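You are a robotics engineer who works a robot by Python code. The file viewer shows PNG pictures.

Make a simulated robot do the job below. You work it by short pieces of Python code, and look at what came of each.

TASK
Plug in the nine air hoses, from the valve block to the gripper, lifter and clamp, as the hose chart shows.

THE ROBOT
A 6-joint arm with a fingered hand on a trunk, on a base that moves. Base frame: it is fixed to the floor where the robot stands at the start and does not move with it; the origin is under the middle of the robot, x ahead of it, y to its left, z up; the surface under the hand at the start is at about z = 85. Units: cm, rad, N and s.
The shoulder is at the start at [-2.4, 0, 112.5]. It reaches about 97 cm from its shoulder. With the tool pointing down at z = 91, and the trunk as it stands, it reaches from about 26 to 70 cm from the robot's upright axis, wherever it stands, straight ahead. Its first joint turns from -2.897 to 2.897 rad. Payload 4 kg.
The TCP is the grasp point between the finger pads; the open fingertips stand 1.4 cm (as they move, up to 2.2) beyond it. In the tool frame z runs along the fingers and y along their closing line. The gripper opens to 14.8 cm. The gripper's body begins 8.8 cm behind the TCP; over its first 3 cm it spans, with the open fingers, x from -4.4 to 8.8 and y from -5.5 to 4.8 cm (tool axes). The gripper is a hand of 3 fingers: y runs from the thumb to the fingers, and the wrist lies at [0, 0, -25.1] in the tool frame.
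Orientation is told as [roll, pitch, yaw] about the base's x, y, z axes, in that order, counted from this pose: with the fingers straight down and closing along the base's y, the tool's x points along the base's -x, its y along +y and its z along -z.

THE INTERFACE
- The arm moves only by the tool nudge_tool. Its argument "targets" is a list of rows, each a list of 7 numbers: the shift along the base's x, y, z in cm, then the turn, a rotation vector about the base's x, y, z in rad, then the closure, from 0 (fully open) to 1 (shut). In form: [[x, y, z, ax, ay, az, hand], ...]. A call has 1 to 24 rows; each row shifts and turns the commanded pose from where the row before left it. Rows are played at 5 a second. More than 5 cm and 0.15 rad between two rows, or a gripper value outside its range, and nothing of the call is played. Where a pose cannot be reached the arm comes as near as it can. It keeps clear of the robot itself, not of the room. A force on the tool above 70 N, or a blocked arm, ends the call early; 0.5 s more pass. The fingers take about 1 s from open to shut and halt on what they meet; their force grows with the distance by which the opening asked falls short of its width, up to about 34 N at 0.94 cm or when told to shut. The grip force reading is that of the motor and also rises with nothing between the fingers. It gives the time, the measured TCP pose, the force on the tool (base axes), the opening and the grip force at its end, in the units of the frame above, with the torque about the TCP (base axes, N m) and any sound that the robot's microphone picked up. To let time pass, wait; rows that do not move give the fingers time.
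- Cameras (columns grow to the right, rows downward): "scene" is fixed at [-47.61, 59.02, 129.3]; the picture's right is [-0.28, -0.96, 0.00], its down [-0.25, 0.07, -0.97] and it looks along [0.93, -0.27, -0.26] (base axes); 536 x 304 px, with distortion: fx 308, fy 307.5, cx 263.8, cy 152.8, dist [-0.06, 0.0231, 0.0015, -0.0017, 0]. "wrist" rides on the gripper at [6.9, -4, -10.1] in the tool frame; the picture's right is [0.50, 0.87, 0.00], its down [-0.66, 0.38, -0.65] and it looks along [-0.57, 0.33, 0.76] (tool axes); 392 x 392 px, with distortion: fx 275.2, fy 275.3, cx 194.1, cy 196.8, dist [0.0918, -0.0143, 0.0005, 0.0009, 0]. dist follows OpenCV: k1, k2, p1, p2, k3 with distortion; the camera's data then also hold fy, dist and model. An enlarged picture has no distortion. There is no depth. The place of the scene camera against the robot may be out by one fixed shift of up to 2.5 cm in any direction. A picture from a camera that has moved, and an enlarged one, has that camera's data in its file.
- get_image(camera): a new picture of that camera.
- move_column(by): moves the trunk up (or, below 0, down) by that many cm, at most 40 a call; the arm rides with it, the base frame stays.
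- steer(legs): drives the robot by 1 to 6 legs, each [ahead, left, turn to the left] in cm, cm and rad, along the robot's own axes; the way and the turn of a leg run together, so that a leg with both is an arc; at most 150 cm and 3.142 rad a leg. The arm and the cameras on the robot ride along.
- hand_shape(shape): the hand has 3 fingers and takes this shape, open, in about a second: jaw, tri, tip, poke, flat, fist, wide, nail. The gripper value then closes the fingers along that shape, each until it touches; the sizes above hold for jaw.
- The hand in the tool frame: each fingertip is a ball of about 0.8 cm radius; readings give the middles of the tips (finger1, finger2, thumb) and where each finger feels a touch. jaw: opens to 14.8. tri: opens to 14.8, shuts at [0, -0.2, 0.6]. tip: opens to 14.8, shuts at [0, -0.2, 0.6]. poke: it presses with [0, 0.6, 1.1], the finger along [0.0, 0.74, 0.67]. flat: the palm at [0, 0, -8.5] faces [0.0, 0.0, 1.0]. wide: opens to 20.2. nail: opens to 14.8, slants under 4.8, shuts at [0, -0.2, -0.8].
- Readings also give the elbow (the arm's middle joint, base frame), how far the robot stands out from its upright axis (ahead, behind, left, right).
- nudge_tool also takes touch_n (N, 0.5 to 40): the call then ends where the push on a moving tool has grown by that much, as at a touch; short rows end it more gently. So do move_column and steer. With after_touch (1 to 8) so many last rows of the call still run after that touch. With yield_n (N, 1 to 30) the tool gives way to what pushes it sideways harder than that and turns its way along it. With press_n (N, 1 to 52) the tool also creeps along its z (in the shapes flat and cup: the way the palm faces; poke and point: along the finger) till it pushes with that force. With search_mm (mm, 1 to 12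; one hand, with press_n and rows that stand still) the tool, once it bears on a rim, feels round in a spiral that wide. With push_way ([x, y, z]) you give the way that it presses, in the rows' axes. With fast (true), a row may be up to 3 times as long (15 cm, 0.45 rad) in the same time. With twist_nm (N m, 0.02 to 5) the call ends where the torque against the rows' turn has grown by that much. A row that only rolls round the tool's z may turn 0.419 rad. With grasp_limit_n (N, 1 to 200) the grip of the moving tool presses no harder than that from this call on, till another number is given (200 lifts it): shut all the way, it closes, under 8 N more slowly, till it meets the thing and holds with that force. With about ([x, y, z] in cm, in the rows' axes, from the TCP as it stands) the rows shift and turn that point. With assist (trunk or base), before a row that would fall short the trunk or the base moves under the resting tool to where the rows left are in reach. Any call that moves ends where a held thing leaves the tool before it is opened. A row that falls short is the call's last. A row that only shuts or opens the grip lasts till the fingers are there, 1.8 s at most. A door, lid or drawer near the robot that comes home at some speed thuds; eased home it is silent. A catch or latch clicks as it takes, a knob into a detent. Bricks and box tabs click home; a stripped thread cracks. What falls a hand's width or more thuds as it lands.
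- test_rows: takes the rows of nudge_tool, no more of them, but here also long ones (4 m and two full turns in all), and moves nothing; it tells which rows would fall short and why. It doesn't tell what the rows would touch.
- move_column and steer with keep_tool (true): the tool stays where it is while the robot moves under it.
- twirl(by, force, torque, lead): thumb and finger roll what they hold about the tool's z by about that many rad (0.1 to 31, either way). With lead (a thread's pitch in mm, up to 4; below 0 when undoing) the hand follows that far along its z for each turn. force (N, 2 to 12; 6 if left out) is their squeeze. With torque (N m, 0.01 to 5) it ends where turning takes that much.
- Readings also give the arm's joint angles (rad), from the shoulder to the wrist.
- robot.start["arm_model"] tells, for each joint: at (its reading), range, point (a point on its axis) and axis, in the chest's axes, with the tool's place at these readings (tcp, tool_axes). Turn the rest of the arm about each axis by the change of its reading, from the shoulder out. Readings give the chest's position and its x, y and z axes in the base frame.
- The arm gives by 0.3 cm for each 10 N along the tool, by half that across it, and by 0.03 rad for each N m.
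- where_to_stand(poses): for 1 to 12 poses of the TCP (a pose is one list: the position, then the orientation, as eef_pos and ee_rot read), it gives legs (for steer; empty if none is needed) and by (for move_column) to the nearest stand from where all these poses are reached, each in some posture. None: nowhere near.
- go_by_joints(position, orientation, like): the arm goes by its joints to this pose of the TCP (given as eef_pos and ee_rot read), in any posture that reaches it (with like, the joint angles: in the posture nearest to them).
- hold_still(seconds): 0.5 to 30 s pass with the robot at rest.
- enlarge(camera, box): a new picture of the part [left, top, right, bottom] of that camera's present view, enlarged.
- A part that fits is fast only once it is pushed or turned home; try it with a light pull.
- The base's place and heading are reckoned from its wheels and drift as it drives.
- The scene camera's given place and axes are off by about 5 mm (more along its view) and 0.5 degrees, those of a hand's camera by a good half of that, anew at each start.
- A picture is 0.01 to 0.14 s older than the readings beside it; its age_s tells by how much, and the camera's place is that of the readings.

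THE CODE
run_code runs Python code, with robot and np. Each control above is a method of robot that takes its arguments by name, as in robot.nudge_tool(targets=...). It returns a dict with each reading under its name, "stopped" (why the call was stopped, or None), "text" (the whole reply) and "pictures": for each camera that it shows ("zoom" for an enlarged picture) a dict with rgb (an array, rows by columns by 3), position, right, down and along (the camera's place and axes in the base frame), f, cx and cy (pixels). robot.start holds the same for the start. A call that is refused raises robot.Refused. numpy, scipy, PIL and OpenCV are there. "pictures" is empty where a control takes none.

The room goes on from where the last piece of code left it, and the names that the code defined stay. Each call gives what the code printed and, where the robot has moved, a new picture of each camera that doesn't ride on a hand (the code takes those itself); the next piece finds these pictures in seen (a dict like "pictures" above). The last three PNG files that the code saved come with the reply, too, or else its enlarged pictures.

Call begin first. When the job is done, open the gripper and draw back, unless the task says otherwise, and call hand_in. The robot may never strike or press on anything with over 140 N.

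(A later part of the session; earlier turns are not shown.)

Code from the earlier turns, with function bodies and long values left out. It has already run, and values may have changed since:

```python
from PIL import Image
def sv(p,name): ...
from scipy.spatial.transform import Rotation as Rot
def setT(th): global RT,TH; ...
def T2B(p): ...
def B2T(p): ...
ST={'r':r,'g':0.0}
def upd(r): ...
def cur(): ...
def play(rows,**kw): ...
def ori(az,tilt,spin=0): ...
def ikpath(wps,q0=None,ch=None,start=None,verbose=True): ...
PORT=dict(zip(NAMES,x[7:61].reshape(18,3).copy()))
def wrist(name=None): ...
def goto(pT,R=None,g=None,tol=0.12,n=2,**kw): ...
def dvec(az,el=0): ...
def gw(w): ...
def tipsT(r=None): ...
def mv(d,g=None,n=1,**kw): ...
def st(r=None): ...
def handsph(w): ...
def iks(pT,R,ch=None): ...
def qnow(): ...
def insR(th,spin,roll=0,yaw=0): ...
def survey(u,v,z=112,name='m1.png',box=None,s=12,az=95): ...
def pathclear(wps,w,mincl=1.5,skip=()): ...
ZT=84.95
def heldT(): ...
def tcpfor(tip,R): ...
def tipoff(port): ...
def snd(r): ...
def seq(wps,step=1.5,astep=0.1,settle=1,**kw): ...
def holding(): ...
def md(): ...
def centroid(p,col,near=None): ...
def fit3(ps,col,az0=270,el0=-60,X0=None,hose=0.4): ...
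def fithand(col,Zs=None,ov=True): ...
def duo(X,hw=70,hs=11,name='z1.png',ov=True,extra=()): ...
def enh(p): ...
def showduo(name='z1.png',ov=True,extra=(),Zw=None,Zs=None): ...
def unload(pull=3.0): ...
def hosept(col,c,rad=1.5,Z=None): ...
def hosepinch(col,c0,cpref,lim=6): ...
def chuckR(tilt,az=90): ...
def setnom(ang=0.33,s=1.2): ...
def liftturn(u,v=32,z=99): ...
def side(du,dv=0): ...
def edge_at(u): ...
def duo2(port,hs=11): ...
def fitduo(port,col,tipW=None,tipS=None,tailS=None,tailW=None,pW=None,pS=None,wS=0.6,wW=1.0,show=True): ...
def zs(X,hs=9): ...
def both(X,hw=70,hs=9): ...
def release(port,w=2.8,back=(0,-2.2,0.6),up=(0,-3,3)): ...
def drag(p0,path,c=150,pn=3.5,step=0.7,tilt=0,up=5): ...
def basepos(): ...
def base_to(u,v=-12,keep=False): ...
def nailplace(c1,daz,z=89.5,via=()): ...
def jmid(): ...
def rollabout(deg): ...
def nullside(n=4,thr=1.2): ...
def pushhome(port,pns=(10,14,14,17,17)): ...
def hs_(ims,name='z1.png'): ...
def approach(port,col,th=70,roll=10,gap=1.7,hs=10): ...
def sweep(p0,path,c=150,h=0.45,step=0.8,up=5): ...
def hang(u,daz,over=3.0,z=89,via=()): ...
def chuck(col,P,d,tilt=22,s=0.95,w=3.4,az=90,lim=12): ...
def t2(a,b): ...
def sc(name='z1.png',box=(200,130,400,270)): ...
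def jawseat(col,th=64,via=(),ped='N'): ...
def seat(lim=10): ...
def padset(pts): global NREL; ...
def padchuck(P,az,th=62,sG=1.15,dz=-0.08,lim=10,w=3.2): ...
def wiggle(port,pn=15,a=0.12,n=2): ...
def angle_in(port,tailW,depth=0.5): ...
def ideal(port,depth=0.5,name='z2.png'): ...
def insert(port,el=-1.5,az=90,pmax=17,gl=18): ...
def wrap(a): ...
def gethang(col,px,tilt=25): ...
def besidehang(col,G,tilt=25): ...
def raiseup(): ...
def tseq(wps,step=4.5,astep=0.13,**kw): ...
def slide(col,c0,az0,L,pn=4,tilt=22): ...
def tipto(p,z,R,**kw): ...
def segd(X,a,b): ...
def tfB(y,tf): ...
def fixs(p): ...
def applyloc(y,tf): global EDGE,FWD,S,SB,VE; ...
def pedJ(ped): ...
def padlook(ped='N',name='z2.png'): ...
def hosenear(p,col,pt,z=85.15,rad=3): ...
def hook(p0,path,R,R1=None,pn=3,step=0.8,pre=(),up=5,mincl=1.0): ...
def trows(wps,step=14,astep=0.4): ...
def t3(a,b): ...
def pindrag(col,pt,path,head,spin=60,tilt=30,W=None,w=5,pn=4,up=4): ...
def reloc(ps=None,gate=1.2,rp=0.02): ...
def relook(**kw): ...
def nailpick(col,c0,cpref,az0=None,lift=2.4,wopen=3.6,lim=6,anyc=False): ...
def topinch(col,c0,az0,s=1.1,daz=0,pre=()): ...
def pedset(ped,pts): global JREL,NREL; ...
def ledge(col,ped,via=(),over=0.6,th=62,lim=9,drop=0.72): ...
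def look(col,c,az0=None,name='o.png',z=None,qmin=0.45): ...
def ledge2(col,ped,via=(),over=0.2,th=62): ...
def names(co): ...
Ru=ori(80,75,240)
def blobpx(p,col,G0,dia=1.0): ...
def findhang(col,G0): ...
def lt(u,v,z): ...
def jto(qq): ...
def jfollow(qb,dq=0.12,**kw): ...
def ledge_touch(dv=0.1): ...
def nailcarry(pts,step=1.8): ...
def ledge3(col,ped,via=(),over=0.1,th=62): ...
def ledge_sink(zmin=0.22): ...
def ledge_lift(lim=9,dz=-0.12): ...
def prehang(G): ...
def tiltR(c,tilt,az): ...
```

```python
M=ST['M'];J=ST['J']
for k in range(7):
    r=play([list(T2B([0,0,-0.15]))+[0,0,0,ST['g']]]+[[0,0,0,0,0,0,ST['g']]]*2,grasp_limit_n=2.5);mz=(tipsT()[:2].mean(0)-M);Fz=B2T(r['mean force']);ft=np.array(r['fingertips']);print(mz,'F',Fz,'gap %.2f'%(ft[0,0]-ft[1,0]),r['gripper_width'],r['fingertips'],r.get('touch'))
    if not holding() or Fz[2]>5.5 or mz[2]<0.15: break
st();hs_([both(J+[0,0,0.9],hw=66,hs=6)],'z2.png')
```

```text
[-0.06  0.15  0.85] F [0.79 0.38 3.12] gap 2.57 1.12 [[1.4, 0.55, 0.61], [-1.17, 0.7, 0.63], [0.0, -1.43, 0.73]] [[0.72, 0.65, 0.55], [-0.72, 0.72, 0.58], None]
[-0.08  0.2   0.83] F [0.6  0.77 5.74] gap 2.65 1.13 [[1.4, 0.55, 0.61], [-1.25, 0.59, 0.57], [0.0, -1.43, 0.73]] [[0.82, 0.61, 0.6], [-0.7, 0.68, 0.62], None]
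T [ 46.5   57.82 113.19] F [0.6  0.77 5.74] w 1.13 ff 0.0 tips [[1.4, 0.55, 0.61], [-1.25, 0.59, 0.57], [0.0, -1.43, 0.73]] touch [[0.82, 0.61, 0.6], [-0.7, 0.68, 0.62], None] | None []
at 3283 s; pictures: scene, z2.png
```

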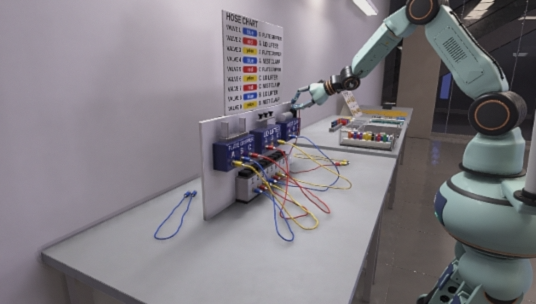

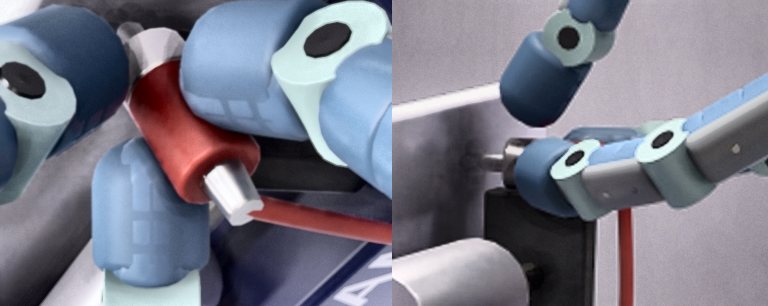

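```python
r=mv([0,0,0],n=3,g=gw(1.65));st();print(tipsT()-M,B2T(r['mean force']));a=both(J+[0,0,0.9],hw=66,hs=6)
for k in range(6):
    if not holding(): break
    r=play([list(T2B([0,0,-0.15]))+[0,0,0,ST['g']]]+[[0,0,0,0,0,0,ST['g']]]*2);mz=(tipsT()[:2].mean(0)-M);Fz=B2T(r['mean force']);ft=np.array(r['fingertips']);print(mz,'F',Fz,'gap %.2f'%(ft[0,0]-ft[1,0]),r['gripper_width'],r['fingertips'],r.get('touch'))
    if not holding() or Fz[2]>5.5 or mz[2]<0.12: break
st();Image.fromarray(np.vstack([a,both(J+[0,0,0.9],hw=66,hs=6)]).astype(np.uint8)).save('z2.png')
```

```text
T [ 46.63  57.78 113.48] F [0.53 0.24 1.91] w 1.61 ff 0.1 tips [[1.22, 0.91, 0.49], [-1.35, 0.87, 0.5], [0.04, -1.63, 0.54]] touch [[0.69, 1.0, 0.47], [-0.83, 0.83, 0.52], None] | None []
[[ 1.19 -0.08  0.88]
 [-1.38 -0.06  0.89]
 [-0.    1.14  3.09]] [0.53 0.24 1.91]
[-0.04 -0.03  0.69] F [-0.61  0.25  7.56] gap 2.48 1.43 [[1.23, 0.6, 0.56], [-1.25, 0.6, 0.46], [0.04, -1.63, 0.54]] [[0.71, 0.66, 0.51], [-0.86, 0.6, 0.55], None]
T [ 46.63  57.67 113.04] F [-0.61  0.25  7.56] w 1.43 ff 0.1 tips [[1.23, 0.6, 0.56], [-1.25, 0.6, 0.46], [0.04, -1.63, 0.54]] touch [[0.71, 0.66, 0.51], [-0.86, 0.6, 0.55], None] | None []
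at 3287 s; pictures: scene, z2.png
```

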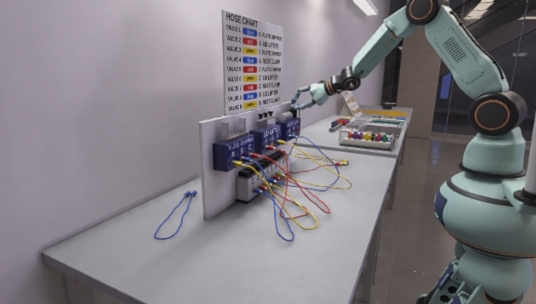

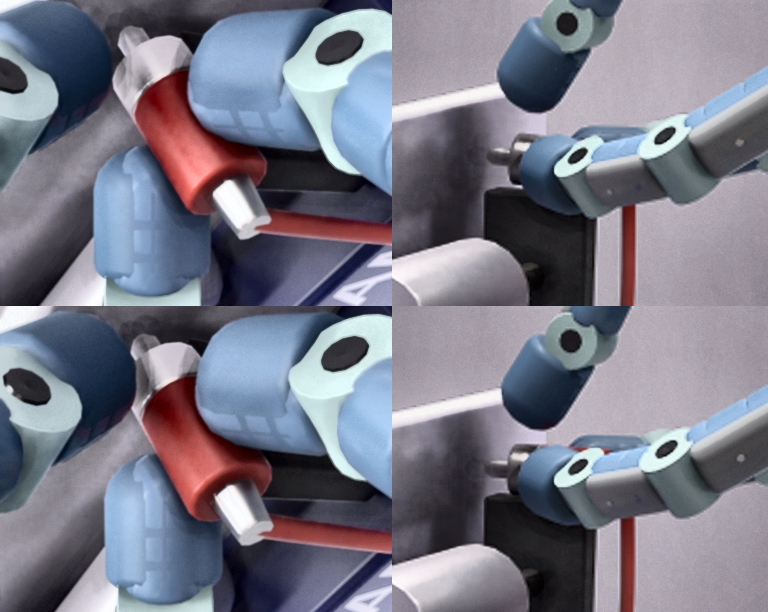

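```python
r=mv([0,0,0.08],n=1);r=mv([0,0,0],n=1,g=gw(2.1));r=mv([0,0,-0.36],n=2);r=mv([0,0,0],n=1);st();print(tipsT()-M,B2T(r['mean force']) if 'mean force' in r else '');a=both(J+[0,0,0.9],hw=66,hs=6)
hs_([a],'z2.png')
```

```text
T [ 46.7   57.82 112.46] F [0.06 0.41 0.32] w 2.03 ff 0.1 tips [[1.67, 0.91, 0.6], [-1.44, 0.83, 0.57], [-0.07, -1.89, 0.63]] touch None | None []
[[ 1.71  0.05 -0.19]
 [-1.4   0.07 -0.13]
 [-0.04  1.39  2.26]] [0.06 0.41 0.32]
at 3290 s; pictures: scene, z2.png
```

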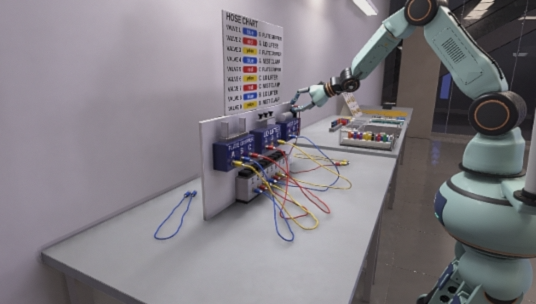

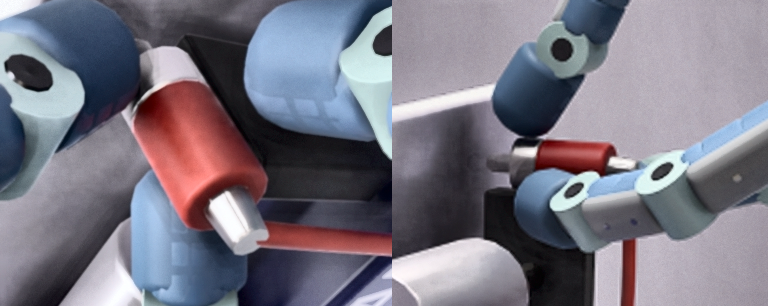

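```python
r=mv([-0.05,-0.35,0.05],n=2);r=mv([0,0,0],n=1);r=mv([0,0,0],n=6,g=1.0,grasp_limit_n=3);st();print(tipsT()-M,B2T(r['mean force']));hs_([both(J+[0,0,0.9],hw=66,hs=6)],'z2.png')
```

```text
T [ 46.77  57.47 112.59] F [-0.53  0.21  1.27] w 1.17 ff 3.0 tips [[1.21, 0.67, 0.61], [-1.2, 0.67, 0.61], [0.1, -1.46, 0.69]] touch [[0.51, 0.53, 0.42], [-0.71, 0.42, 0.47], [0.03, -1.0, 0.8]] | None []
[[ 1.32 -0.18  0.14]
 [-1.09 -0.18  0.13]
 [ 0.2   0.88  1.98]] [-0.53  0.21  1.27]
at 3293 s; pictures: scene, z2.png
```

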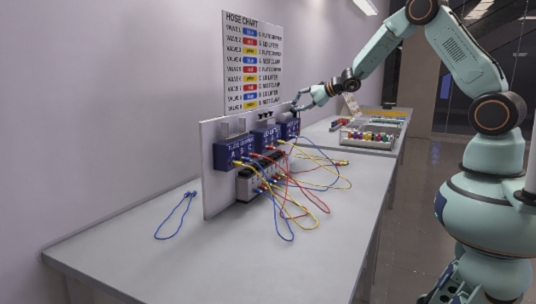

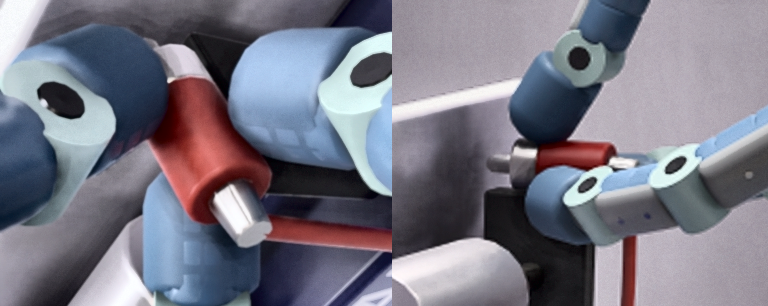

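```python
ledge_lift(lim=8,dz=0.0)
```

```text
[[ 1.32 -0.18  0.14]
 [-1.09 -0.18  0.13]
 [ 0.2   0.88  1.98]] [-0.88  0.88  2.14]
T [ 46.77  57.48 112.58] F [-1.12  0.51  2.28] w 1.17 ff 4.9 tips [[1.17, 0.56, 0.67], [-1.2, 0.67, 0.61], [-0.08, -1.45, 0.56]] touch [[0.57, 0.41, 0.46], [-0.7, 0.41, 0.55], [0.06, -0.95, 0.9]] | None []
T [ 46.6   57.34 112.69] F [-0.62 -0.5   0.2 ] w 1.19 ff 5.5 tips [[1.24, 0.59, 0.47], [-1.2, 0.67, 0.61], [0.02, -1.45, 0.61]] touch [[0.68, 0.39, 0.49], [-0.7, 0.4, 0.51], [0.0, -0.83, 0.79]] | None []
T [ 46.58  57.08 113.62] F [-0.11 -0.34  0.2 ] w 1.16 ff 5.5 tips [[1.24, 0.59, 0.47], [-1.2, 0.67, 0.61], [0.02, -1.45, 0.61]] touch [[0.62, 0.37, 0.4], [-0.59, 0.35, 0.59], [-0.01, -0.89, 0.74]] | None []
T [ 46.57  51.   115.63] F [-0.59 -0.22 -0.5 ] w 1.13 ff 5.9 tips [[1.06, 0.64, 0.48], [-1.2, 0.67, 0.61], [0.02, -1.45, 0.61]] touch [[0.57, 0.44, 0.56], [-0.72, 0.36, 0.47], [-0.01, -0.88, 0.72]] | None []
at 3299 s; pictures: scene, z2.png
```

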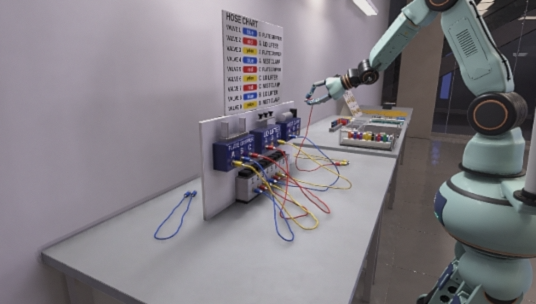

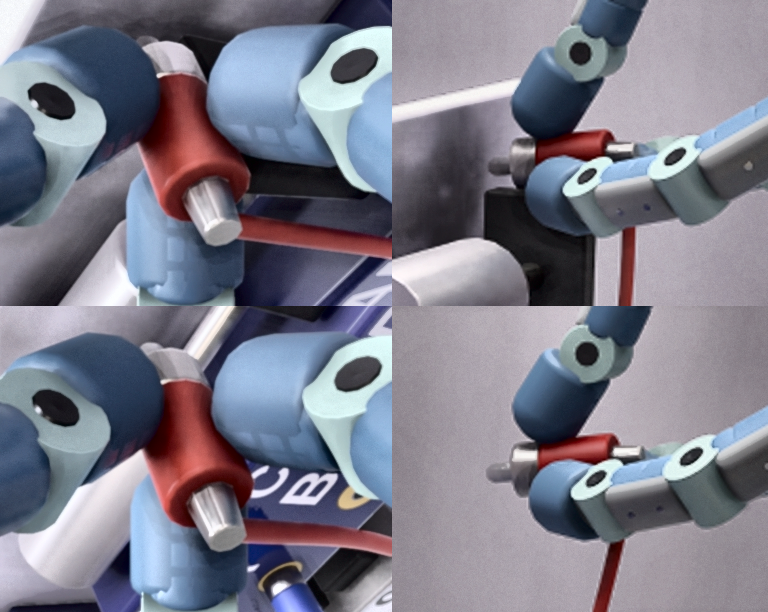

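```python
setnom(0.33,1.15)
r=tseq([(np.array([46,42,120.]),ori(88,62,240))],step=2);base_to(12,-10,keep=True);st()
r=tseq([(np.array([36,37,114.]),insR(64,240,10))],step=2,settle=2);st();sv(wrist(),'w.png');sc('s1.png',[240,120,400,240])
```

```text
base [12.54 -9.82] 0.923 None
T [ 46.23  42.21 119.87] F [ 0.05 -0.22  0.  ] w 1.25 ff 5.9 tips [[1.12, 0.69, 0.5], [-1.09, 0.65, 0.66], [0.02, -1.45, 0.61]] touch [[0.64, 0.44, 0.4], [-0.63, 0.47, 0.52], [-0.02, -0.84, 0.81]] | None []
T [ 35.82  37.08 114.04] F [-0.18 -0.27 -0.07] w 1.25 ff 6.0 tips [[1.12, 0.69, 0.5], [-1.14, 0.68, 0.66], [0.06, -1.28, 0.62]] touch [[0.57, 0.45, 0.41], [-0.7, 0.4, 0.52], [0.01, -0.78, 0.76]] | None []
at 3306 s; pictures: scene, w.png, s1.png
```

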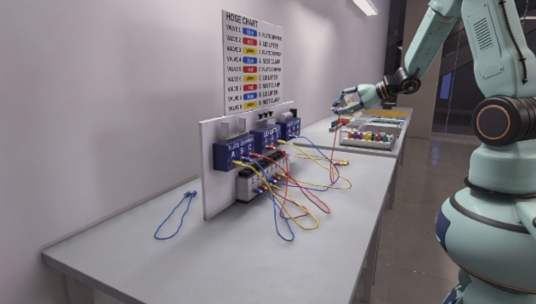

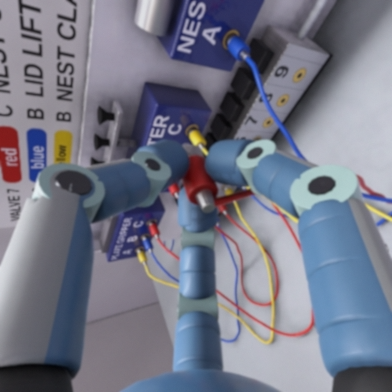

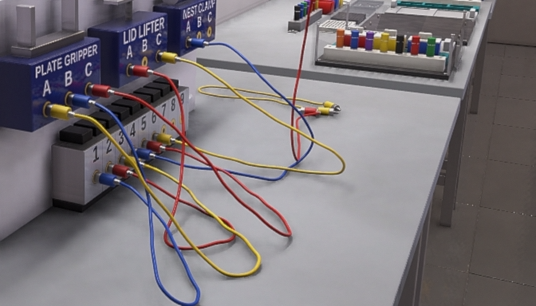

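```python
base_to(7,-10,keep=True)
wps=[(np.array([25,36,111.]),insR(62,240,20)),(np.array([23.5,40,101.]),insR(64,240,30)),(np.array([24,42,95.]),insR(66,240,34))]
print(ikpath(wps));print(pathclear(wps,1.5));r=tseq(wps,step=1.8,settle=2);st();relook();sv(wrist(),'w.png');sc('s1.png',[240,120,400,240])
```

```text
base [  6.79 -10.03] 0.934 None
  q [0.78 0.24 0.   2.4  1.98 0.92 0.88] margin 0.17 err 0.000 minq6 0.91 elbow [ 15.59   1.14 151.49] wrist [ 29.02  13.86 122.06]
  q [0.69 0.61 0.   2.31 2.18 1.11 0.75] margin 0.17 err 0.000 minq6 0.91 elbow [ 22.03  10.74 143.91] wrist [ 28.99  17.47 110.51]
  q [0.67 0.83 0.   2.2  2.24 1.22 0.72] margin 0.17 err 0.000 minq6 0.91 elbow [ 24.96  15.07 137.66] wrist [ 29.7   19.1  103.45]
(array([0.67, 0.83, 0.  , 2.2 , 2.24, 1.22, 0.72]), np.float64(0.1661429979800162), np.float64(3.0628127610338995e-05), np.float64(0.9148940866822279))
(12.3, 'valve', 'tip')
T [23.7  42.11 94.98] F [-0.3  -0.09 -0.19] w 1.25 ff 5.6 tips [[1.12, 0.69, 0.5], [-1.14, 0.68, 0.66], [0.06, -1.28, 0.62]] touch [[0.6, 0.35, 0.38], [-0.72, 0.4, 0.5], [-0.05, -0.81, 0.68]] | None []
reloc: no rings
NOT applied
at 3312 s; pictures: scene, w.png, s1.png
```

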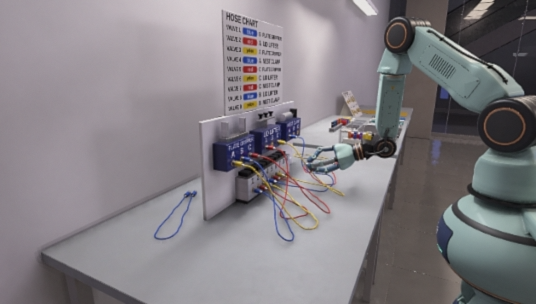

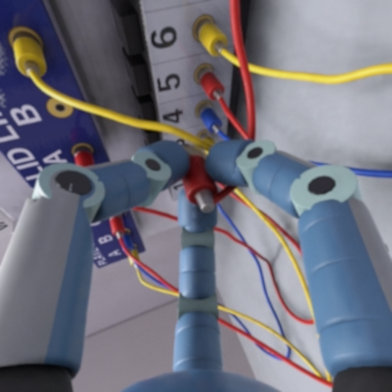

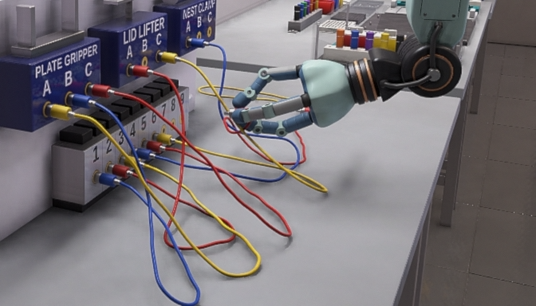

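```python
r=tseq([(np.array([25,39,97.]),insR(66,240,34)),(np.array([32,40,96.]),insR(66,240,34))],step=1.2,settle=3);st();relook();sv(wrist(),'w.png');sc('s1.png',[240,120,400,240])
```

```text
T [32.05 39.88 96.14] F [ 0.02 -0.1   0.08] w 1.25 ff 6.2 tips [[1.12, 0.69, 0.5], [-1.14, 0.68, 0.66], [0.06, -1.28, 0.62]] touch [[0.56, 0.37, 0.33], [-0.76, 0.39, 0.51], [-0.06, -0.83, 0.76]] | None []
reloc ['V7', 'V8'] of 2 shift [ 0.13 -0.04  0.02] rot deg -0.10 rms 0.10
NOT applied
at 3315 s; pictures: scene, w.png, s1.png
```

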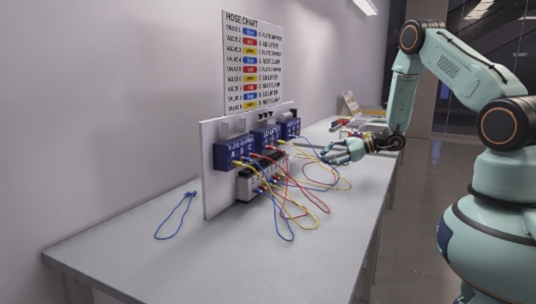

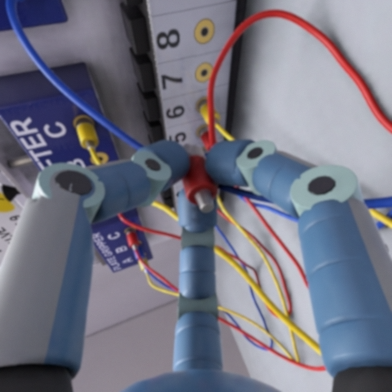

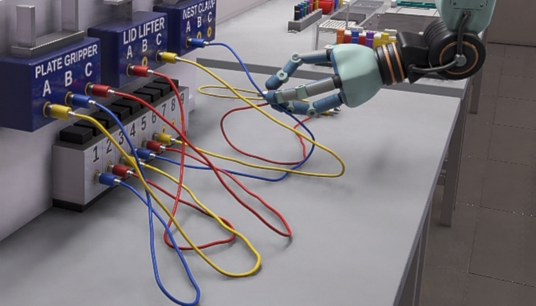

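```python
wps=[(np.array([36,40,110.]),insR(64,240,15)),(np.array([46,40,130.]),ori(85,68,240)),(np.array([52,38,147.]),Ru)];print(ikpath(wps,verbose=False),pathclear(wps,1.5));r=tseq(wps,step=1.5,astep=0.08,settle=2);st()
base_to(5,-20,keep=True);st();r=upd(robot.hold_still(seconds=1));sc('s1.png',[240,100,420,240])
```

```text
(array([1.1 , 0.2 , 0.  , 1.42, 1.36, 0.87, 1.69]), np.float64(0.4517122012244217), np.float64(1.1953568849780706e-05), np.float64(0.8177424200799324)) (14.45, 'N', 'tip')
T [ 52.08  38.01 146.91] F [ 0.33 -0.48 -0.26] w 1.25 ff 5.3 tips [[1.12, 0.69, 0.5], [-1.11, 0.67, 0.61], [0.06, -1.28, 0.62]] touch [[0.63, 0.41, 0.47], [-0.68, 0.41, 0.51], [-0.01, -0.85, 0.64]] | None []
base [  4.94 -19.98] 0.924 None
T [ 51.89  37.68 146.93] F [-0.47 -0.38 -0.2 ] w 1.18 ff 6.6 tips [[1.12, 0.69, 0.5], [-1.24, 0.68, 0.5], [0.06, -1.28, 0.62]] touch [[0.62, 0.37, 0.47], [-0.7, 0.4, 0.42], [0.08, -0.86, 0.63]] | None []
at 3327 s; pictures: scene, s1.png
```

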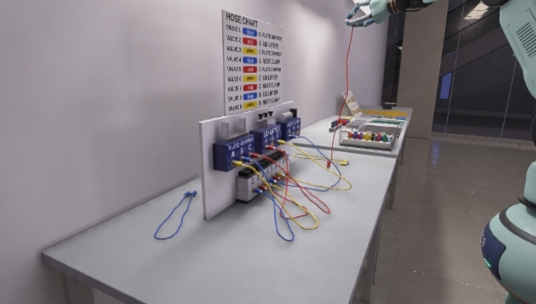

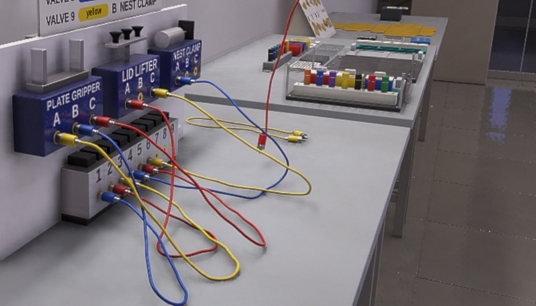

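```python
wps=[(np.array([57,27,146.]),Ru)];r=tseq(wps,step=1.0,settle=6)
wps=[(np.array([50,25,140.]),Ru),(np.array([40,22,129.]),Ru),(np.array([31,21,114.]),ori(85,68,240)),(np.array([26,22,101.]),insR(64,240,20)),(np.array([26.5,32,94.]),insR(67,240,32))]
print(ikpath(wps),pathclear(wps,1.5));r=tseq(wps,step=1.5,settle=2);st();sv(wrist(),'w.png');sc('s1.png',[240,120,420,260])
```

```text
q [1.15 0.18 0.   1.65 1.53 0.89 1.4 ] margin 0.92 err 0.000 minq6 0.89 elbow [ 14.4  -13.54 152.76] wrist [ 45.23   1.26 146.48]
  q [1.08 0.03 0.   2.18 1.88 0.88 0.91] margin 0.39 err 0.000 minq6 0.87 elbow [  9.3  -15.58 154.07] wrist [ 35.23  -1.74 135.48]
  q [0.96 0.18 0.   2.47 2.09 0.96 0.45] margin 0.09 err 0.000 minq6 0.87 elbow [ 13.16 -12.02 152.74] wrist [ 28.97  -2.16 123.39]
  q [0.91 0.58 0.   2.43 2.05 1.15 0.51] margin 0.09 err 0.000 minq6 0.87 elbow [ 23.11  -3.68 145.31] wrist [ 29.75  -0.54 111.32]
  q [0.75 0.88 0.   2.1  2.16 1.21 0.72] margin 0.09 err 0.000 minq6 0.87 elbow [ 25.59   4.31 136.22] wrist [ 31.69   8.92 102.3 ]
(array([0.75, 0.88, 0.  , 2.1 , 2.16, 1.21, 0.72]), np.float64(0.0896498379159274), np.float64(2.3795350882416457e-05), np.float64(0.8733733335479368)) (22.31, 'valve', 'tip')
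T [26.29 32.19 93.78] F [ 0.31  0.15 -0.34] w 1.17 ff 5.1 tips [[1.12, 0.69, 0.5], [-1.13, 0.82, 0.6], [0.06, -1.28, 0.62]] touch [[0.69, 0.27, 0.48], [-0.61, 0.36, 0.5], [0.01, -0.75, 0.61]] | None []
at 3345 s; pictures: scene, w.png, s1.png
```

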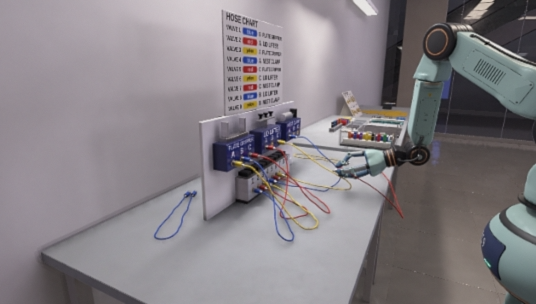

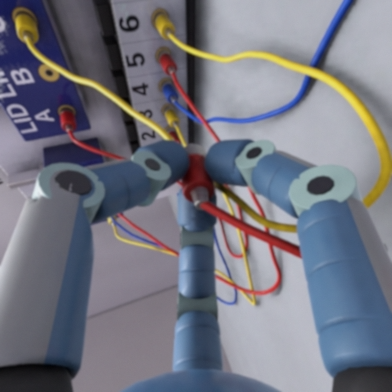

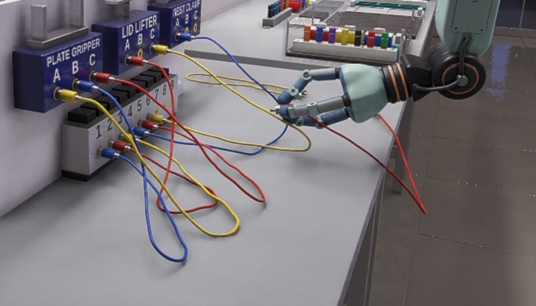

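```python
Rv=insR(69,240,34)
wps=[(np.array([28,28,94.]),Rv),(np.array([32,29,93.]),Rv),(np.array([31.5,38,92.]),Rv)]
print(ikpath(wps,verbose=False),pathclear(wps,1.5));r=tseq(wps,step=1.2,settle=2);st();a=wrist()['rgb']
r=tseq([(np.array([31,45,91.5]),Rv)],step=1.0,settle=2);st();relook();hs_([a,wrist()['rgb']],'z1.png');sc('s1.png',[240,120,420,260])
```

```text
(array([0.75, 1.02, 0.  , 1.81, 2.13, 1.16, 0.89]), np.float64(0.4093743041000226), np.float64(6.092115934152831e-06), np.float64(1.156065067559728)) (16.35, 'valve', 'tip')
T [31.65 37.81 92.05] F [ 0.03  0.2  -0.26] w 1.17 ff 5.9 tips [[1.12, 0.69, 0.5], [-1.13, 0.82, 0.6], [0.06, -1.28, 0.62]] touch [[0.78, 0.34, 0.5], [-0.55, 0.37, 0.52], [-0.05, -0.84, 0.63]] | None []
T [30.79 44.96 91.65] F [ 0.28  0.25 -0.14] w 1.17 ff 5.8 tips [[1.12, 0.69, 0.5], [-1.13, 0.82, 0.6], [0.06, -1.28, 0.62]] touch [[0.8, 0.29, 0.48], [-0.56, 0.37, 0.53], [-0.03, -0.8, 0.59]] | None []
reloc ['V7', 'V8'] of 2 shift [ 0.02 -0.13 -0.03] rot deg -0.06 rms 0.02
NOT applied
at 3351 s; pictures: scene, z1.png, s1.png
```

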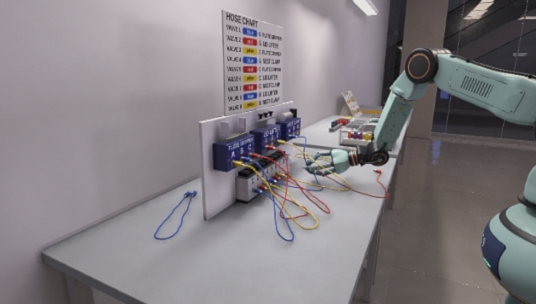

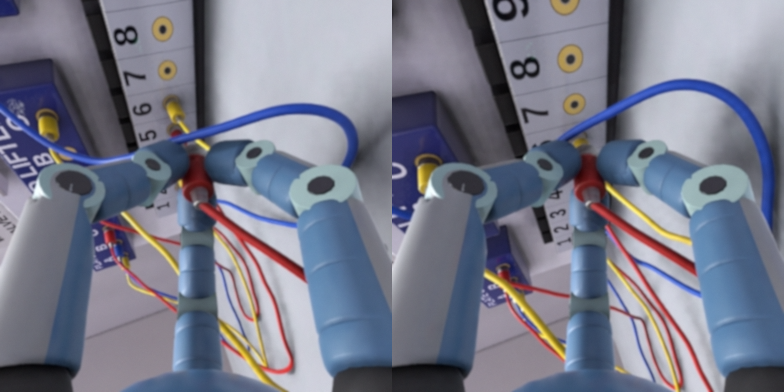

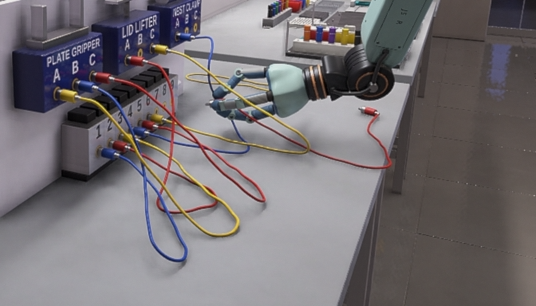

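```python
r=tseq([(np.array([30,42,91.5]),Rv),(np.array([26.8,42,91.3]),Rv)],step=0.8,settle=3);st();a=wrist()['rgb']
r=tseq([(np.array([27.3,47,90.8]),Rv)],step=0.8,settle=3);st();hs_([a,wrist()['rgb']],'z1.png');sc('s1.png',[240,120,380,230])
```

```text
T [26.85 42.18 91.17] F [-0.07  0.07  0.13] w 1.19 ff 5.5 tips [[1.12, 0.69, 0.5], [-1.13, 0.82, 0.6], [0.06, -1.28, 0.62]] touch [[0.74, 0.32, 0.5], [-0.63, 0.26, 0.49], [0.01, -0.8, 0.64]] | None []
T [27.47 46.82 90.9 ] F [-0.16  0.12 -0.21] w 1.19 ff 5.9 tips [[1.12, 0.69, 0.5], [-1.13, 0.82, 0.6], [0.06, -1.28, 0.62]] touch [[0.73, 0.36, 0.46], [-0.64, 0.28, 0.5], [-0.01, -0.81, 0.53]] | None []
at 3356 s; pictures: scene, z1.png, s1.png
```

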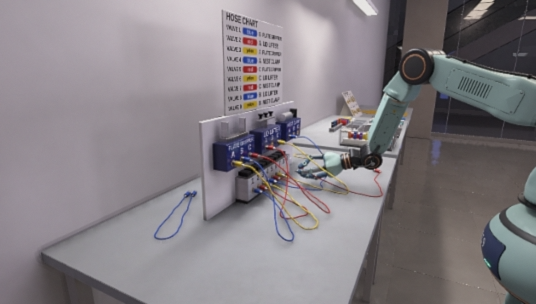

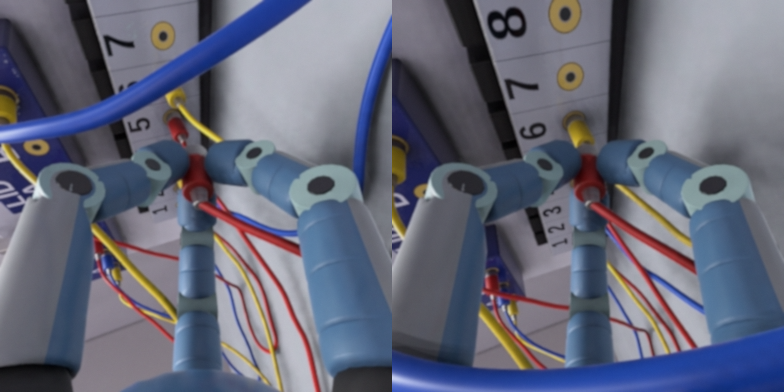

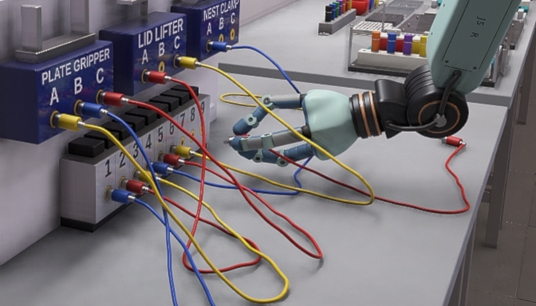

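```python
def approach2(port,col,th=70,roll=10,gap=1.7,hs=10):
    R=insR(th,240,roll);wps=[(tcpfor(PORT[port]-[0,gap,0],R),R)]
    print(pathclear(wps,1.5,mincl=0.8));r=seq(wps,step=1,astep=0.06,settle=3);st()
    if not holding(): raise Exception('lost')
    duo2(port,hs);showduo('z2.png',ov=False)
approach2('V7','red',th=70,roll=34);print(qnow())
```

```text
(2.7, 'valve', 'tip')
T [27.52 51.71 89.55] F [ 0.22  0.35 -0.47] w 1.19 ff 6.3 tips [[1.12, 0.69, 0.5], [-1.13, 0.82, 0.6], [0.06, -1.28, 0.62]] touch [[0.69, 0.25, 0.46], [-0.63, 0.35, 0.54], [0.03, -0.78, 0.58]] | None []
[0.53 1.18 0.   1.42 2.27 0.96 1.03]
at 3358 s; pictures: scene, z2.png
```

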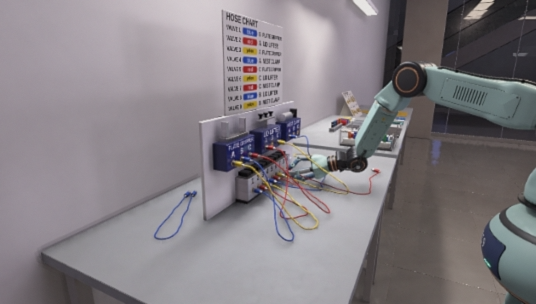

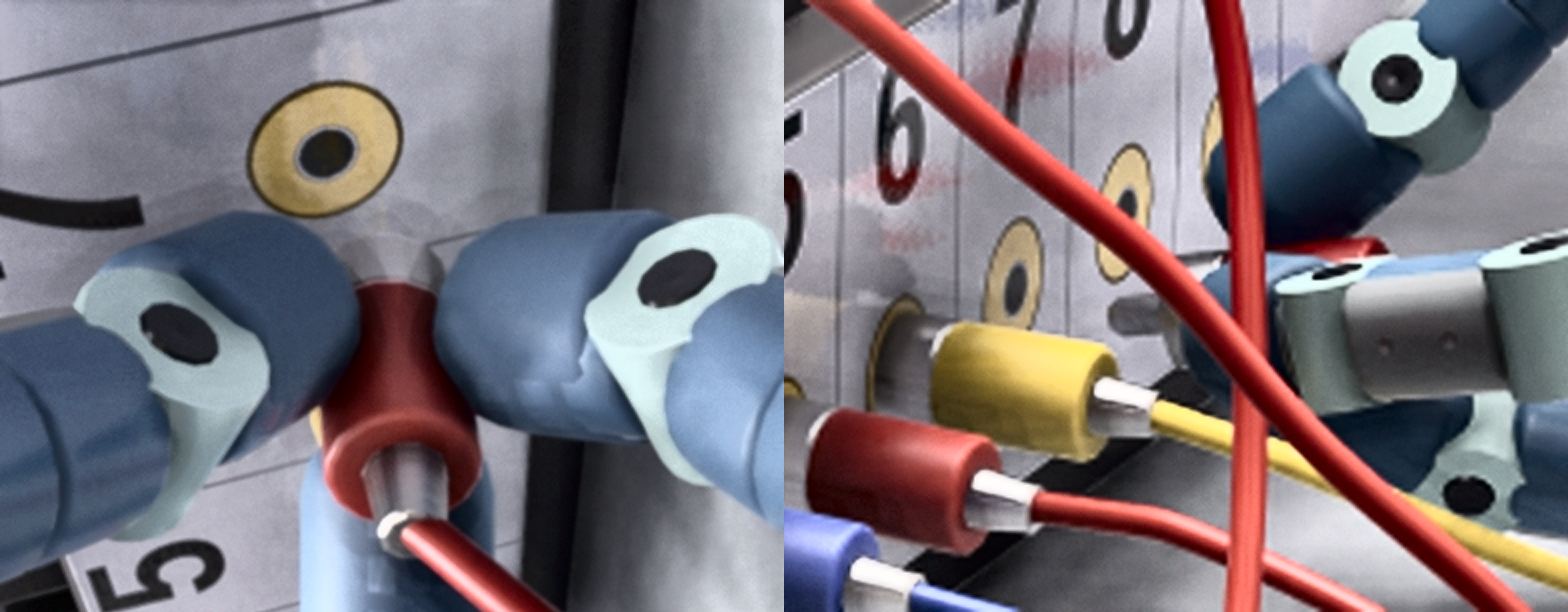

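```python
fitduo('V7','red',tipS=(1108,318),tailW=(410,532),pW=(326,152),pS=(1016,288),wS=0.0,wW=0.8)
```

```text
tip-port [-0.24 -1.41 -0.12] az 96.0 el -11.8 res [ 0.75  0.33 -0.03 -0.16] offW [-0.06 -0.05  0.  ] s [0.82 0.83 1.15] dist [1.53 1.34 1.16] tool d [ 0.03 -0.12  0.99]
at 3358 s; pictures: z2.png
```

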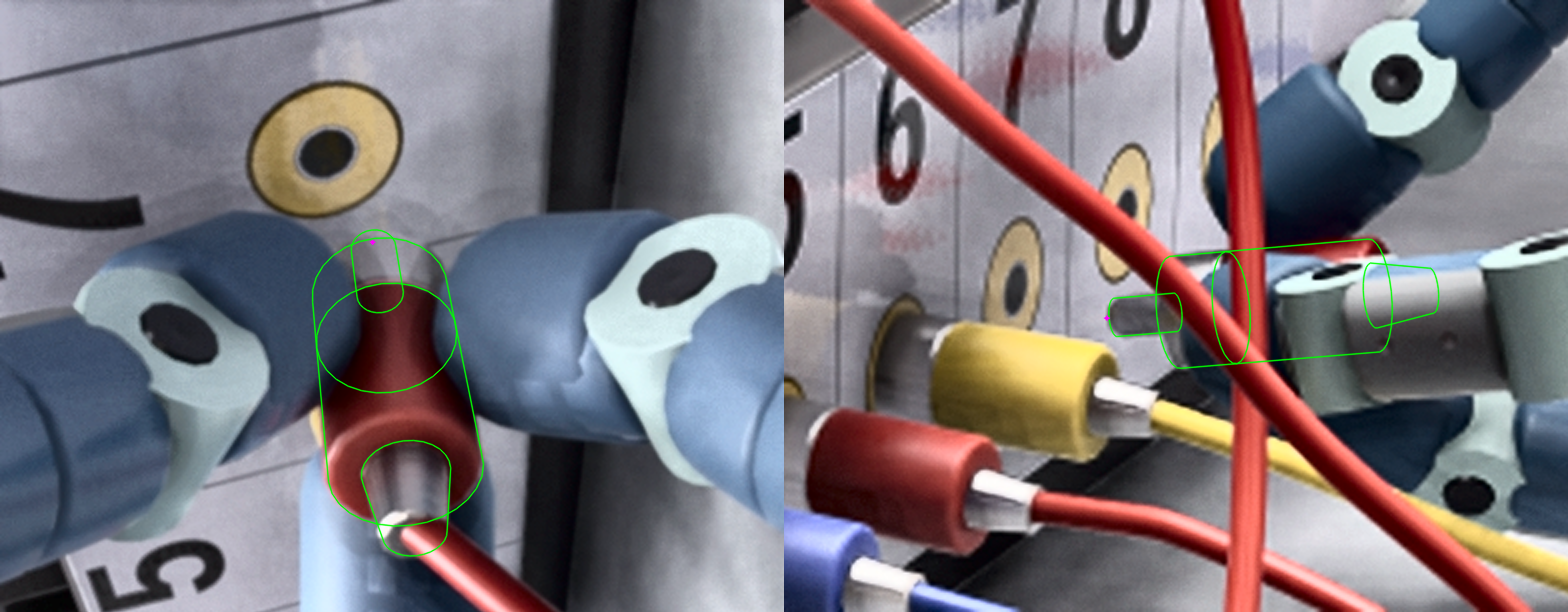

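```python
def poseins(port,el,droll=0,gap=-0.95,az=90):
    P,d=heldT();dn=dvec(az,el);ax=np.cross(d,dn);ang=np.arcsin(np.linalg.norm(ax))
    R=Rot.from_rotvec(T2B(dn)*np.radians(droll)).as_matrix()@Rot.from_rotvec(T2B(ax/(np.linalg.norm(ax)+1e-9)*ang)).as_matrix()@cur()[1]
    return tcpfor(PORT[port]-[0,gap,0],R),R
def insclear(port,X,R,nb,w=1.2):
    C,rad,nm=handsph(w);Y=X+C@R.T@RT;i=(Y[:,2]-rad).argmin();out='table %.2f %s'%((Y[:,2]-rad)[i]-ZT,nm[i])
    for n_ in nb:
        a=PORT[n_];t=np.clip(a[1]-Y[:,1],0,2.75);dd=np.linalg.norm(Y-(a-np.outer(t,[0,1,0])),axis=1)-rad-0.73;j=dd.argmin();out+=' | %s %.2f %s'%(n_,dd[j],nm[j])
    return out
for el in (-1.5,-3,-5):
    for dr in (0,-8,-16):
        X,R=poseins('V7',el,dr);print(el,dr,'tilt %.1f'%np.degrees(np.arccos(-B2T(R[:,2])[2])),insclear('V7',X,R,['V6']),iks(X,R)[:1])
```

```text
-1.5 0 tilt 83.7 table -0.58 pip | V6 -0.29 dip [array([0.48, 1.29, 0.  , 1.34, 2.53, 1.1 , 0.88])]
-1.5 -8 tilt 83.0 table -0.19 pip | V6 -0.29 dip [array([0.48, 1.28, 0.  , 1.36, 2.54, 1.09, 0.73])]
-1.5 -16 tilt 82.4 table 0.27 pip | V6 -0.19 dip [array([0.47, 1.27, 0.  , 1.37, 2.56, 1.08, 0.58])]
-3 0 tilt 82.2 table -0.39 pip | V6 -0.27 dip [array([0.48, 1.28, 0.  , 1.36, 2.52, 1.08, 0.88])]
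-3 -8 tilt 81.5 table -0.00 pip | V6 -0.30 dip [array([0.48, 1.27, 0.  , 1.37, 2.53, 1.06, 0.74])]
-3 -16 tilt 80.9 table 0.46 pip | V6 -0.21 dip [array([0.47, 1.26, 0.  , 1.38, 2.55, 1.05, 0.59])]
-5 0 tilt 80.2 table -0.13 pip | V6 -0.23 dip [array([0.48, 1.25, 0.  , 1.37, 2.5 , 1.04, 0.9 ])]
-5 -8 tilt 79.5 table 0.26 pip | V6 -0.29 dip [array([0.48, 1.24, 0.  , 1.38, 2.52, 1.02, 0.75])]
-5 -16 tilt 78.9 table 0.71 pip | V6 -0.23 dip [array([0.47, 1.23, 0.  , 1.39, 2.54, 1.01, 0.6 ])]
at 3358 s; pictures: none, as the robot has not moved
```

```python
X,R=poseins('V7',-2.5,-16,gap=1.3,az=91);r=goto(X,R,step=0.5,astep=0.04,touch_n=4);mv([0,0,0],n=2);st();duo2('V7',10);showduo('z2.png',ov=False)
```

```text
T [27.47 51.8  89.27] F [ 0.01 -0.02  0.63] w 1.17 ff 5.4 tips [[1.12, 0.69, 0.5], [-1.13, 0.82, 0.6], [0.06, -1.28, 0.62]] touch [[0.71, 0.26, 0.46], [-0.63, 0.24, 0.53], [-0.02, -0.84, 0.56]] | None []
at 3360 s; pictures: scene, z2.png
```

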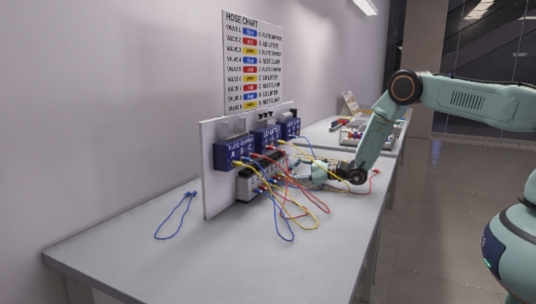

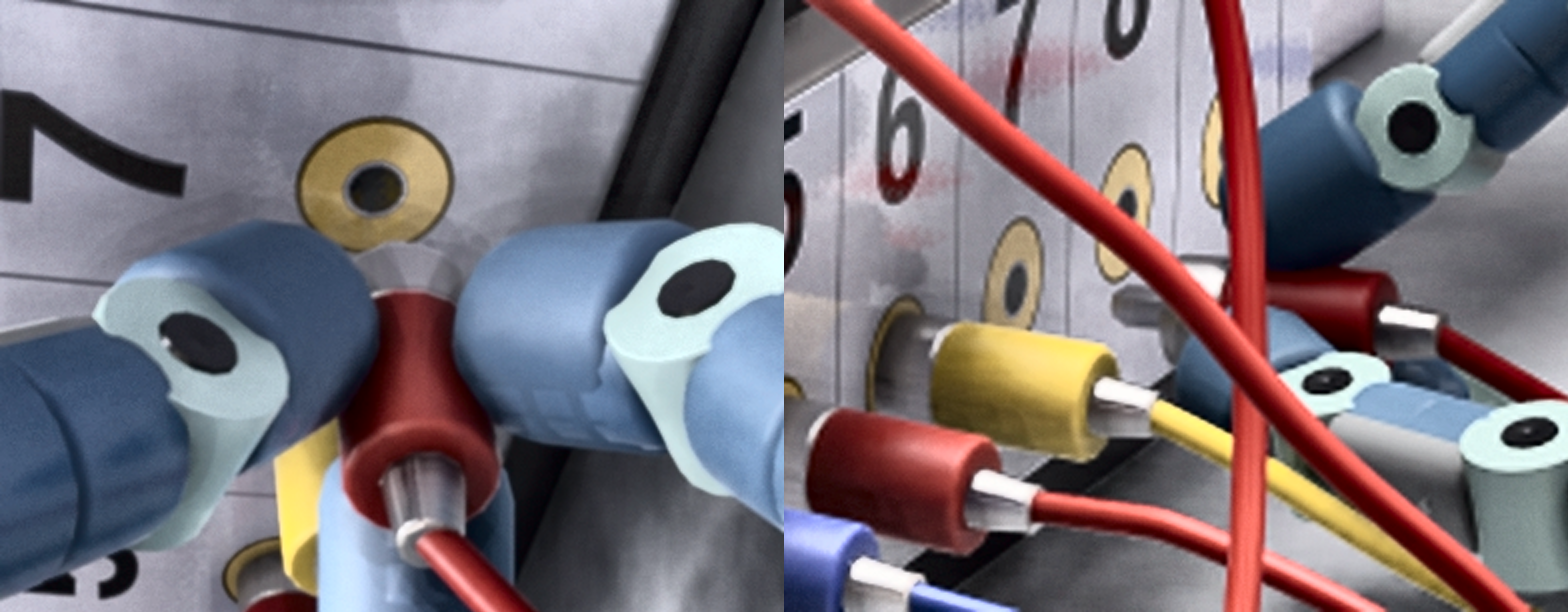

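```python
fitduo('V7','red',tipS=(1111,303),tailS=(1440,336),tailW=(428,541),pW=(376,188),pS=(1016,288),wS=0.0,wW=0.8)
```

```text
tip-port [ 0.02 -1.37 -0.  ] az 92.5 el -2.2 res [ 1.    0.4   0.87  0.05 -1.01  0.17] offW [ 0.08  0.04 -0.04] s [1.   1.07 1.34] dist [1.48 1.3  1.24] tool d [ 0.01 -0.11  0.99]
at 3360 s; pictures: z2.png
```

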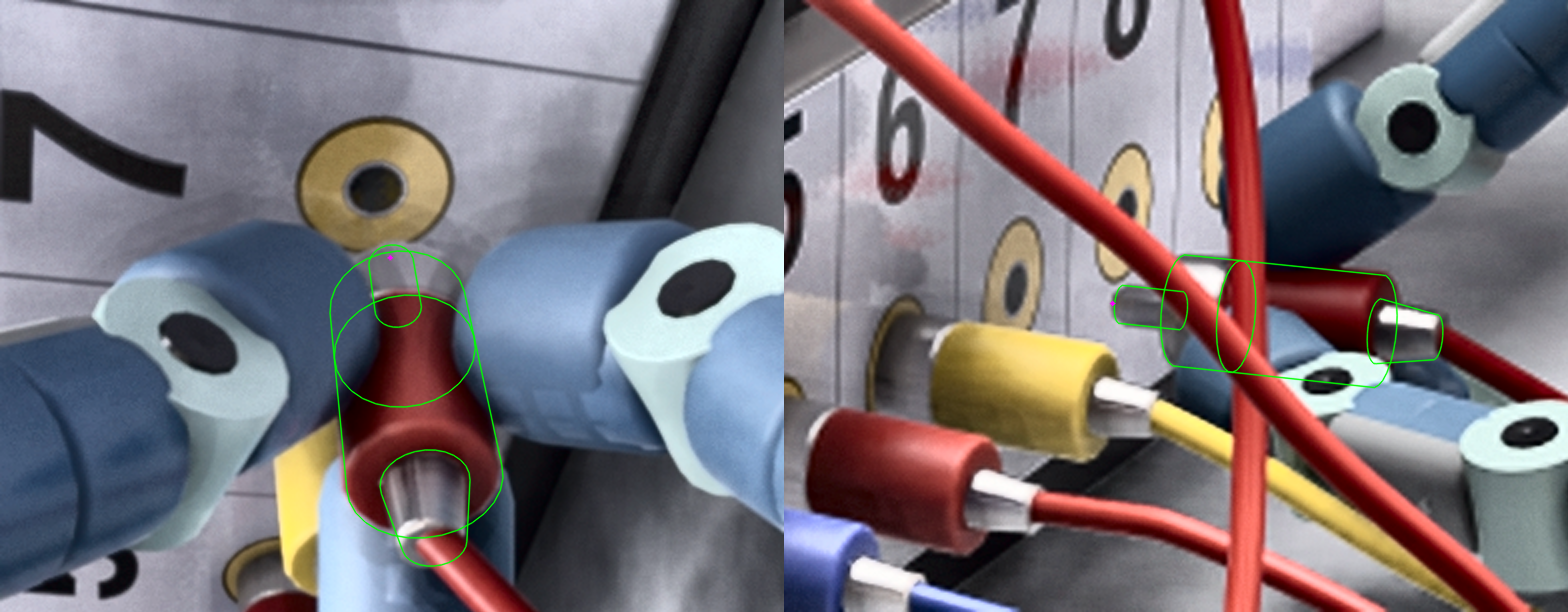

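```python
ok=insert('V7',el=-2.2,az=92);print(ok);st()
```

```text
tip-port [-0.06 -0.56 -0.12] [-0.03  1.   -0.05]
contact [ 0.24  0.19 -0.08] F [-0.99 -5.62  1.14] []
10 [0.07 0.42 0.01] F [-0.43 -8.5   0.69] w 1.18 [] None
14 [ 0.07  0.6  -0.03] F [  0.06 -12.76   2.5 ] w 1.18 [] None
15 [ 0.07  0.6  -0.09] F [  0.05 -14.15   3.4 ] w 1.19 [] None
17 [ 0.08  0.64 -0.11] F [ -0.74 -16.78   4.  ] w 1.18 [] None
17 [ 0.07  0.65 -0.11] F [ -0.72 -16.63   3.95] w 1.18 [] None
False
T [27.51 53.82 89.17] F [ -0.72 -16.63   3.95] w 1.18 ff 18.3 tips [[1.01, 0.59, 0.56], [-1.01, 0.72, 0.52], [0.09, -1.16, 0.48]] touch [[0.71, 0.4, 0.41], [-0.62, 0.43, 0.55], [0.05, -0.76, 0.62]] | None []
at 3377 s; pictures: scene, z1.png
```

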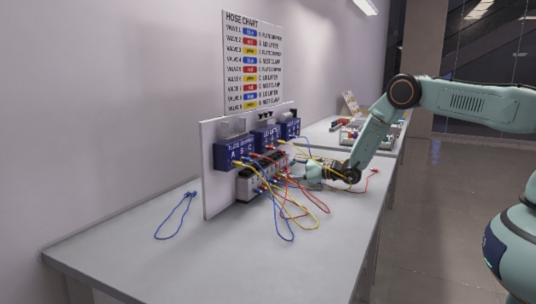

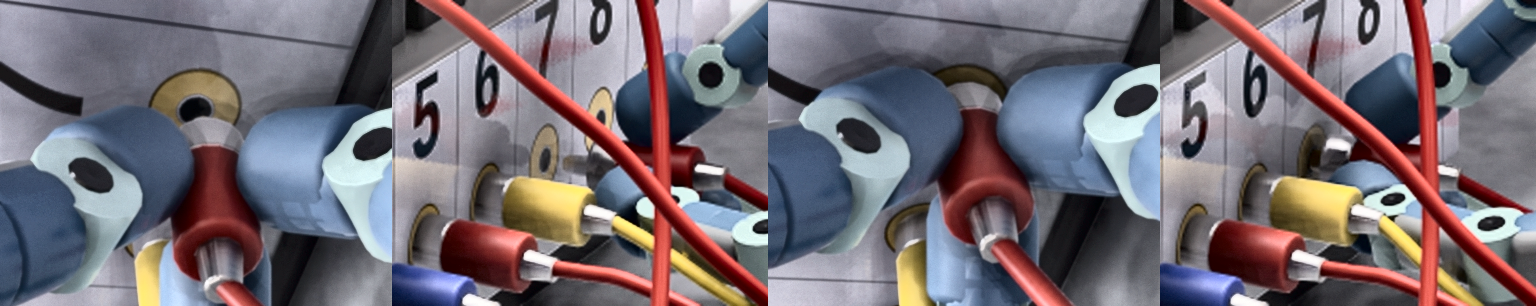

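```python
r=mv([0,-0.3,0],n=2); r=mv([0,0,0],n=3); print(B2T(r['mean force']),tipoff('V7'),r.get('torque')); st(); duo2('V7',8); ideal('V7',0.45)
```

```text
[  1.03 -11.4    3.28] [ 0.05  0.63 -0.09] None
T [27.49 53.8  89.18] F [  1.03 -11.4    3.28] w 1.18 ff 17.9 tips [[1.12, 0.59, 0.52], [-1.01, 0.72, 0.52], [0.09, -1.16, 0.48]] touch [[0.72, 0.39, 0.39], [-0.61, 0.35, 0.46], [0.07, -0.81, 0.62]] | None []
at 3379 s; pictures: scene, z2.png
```

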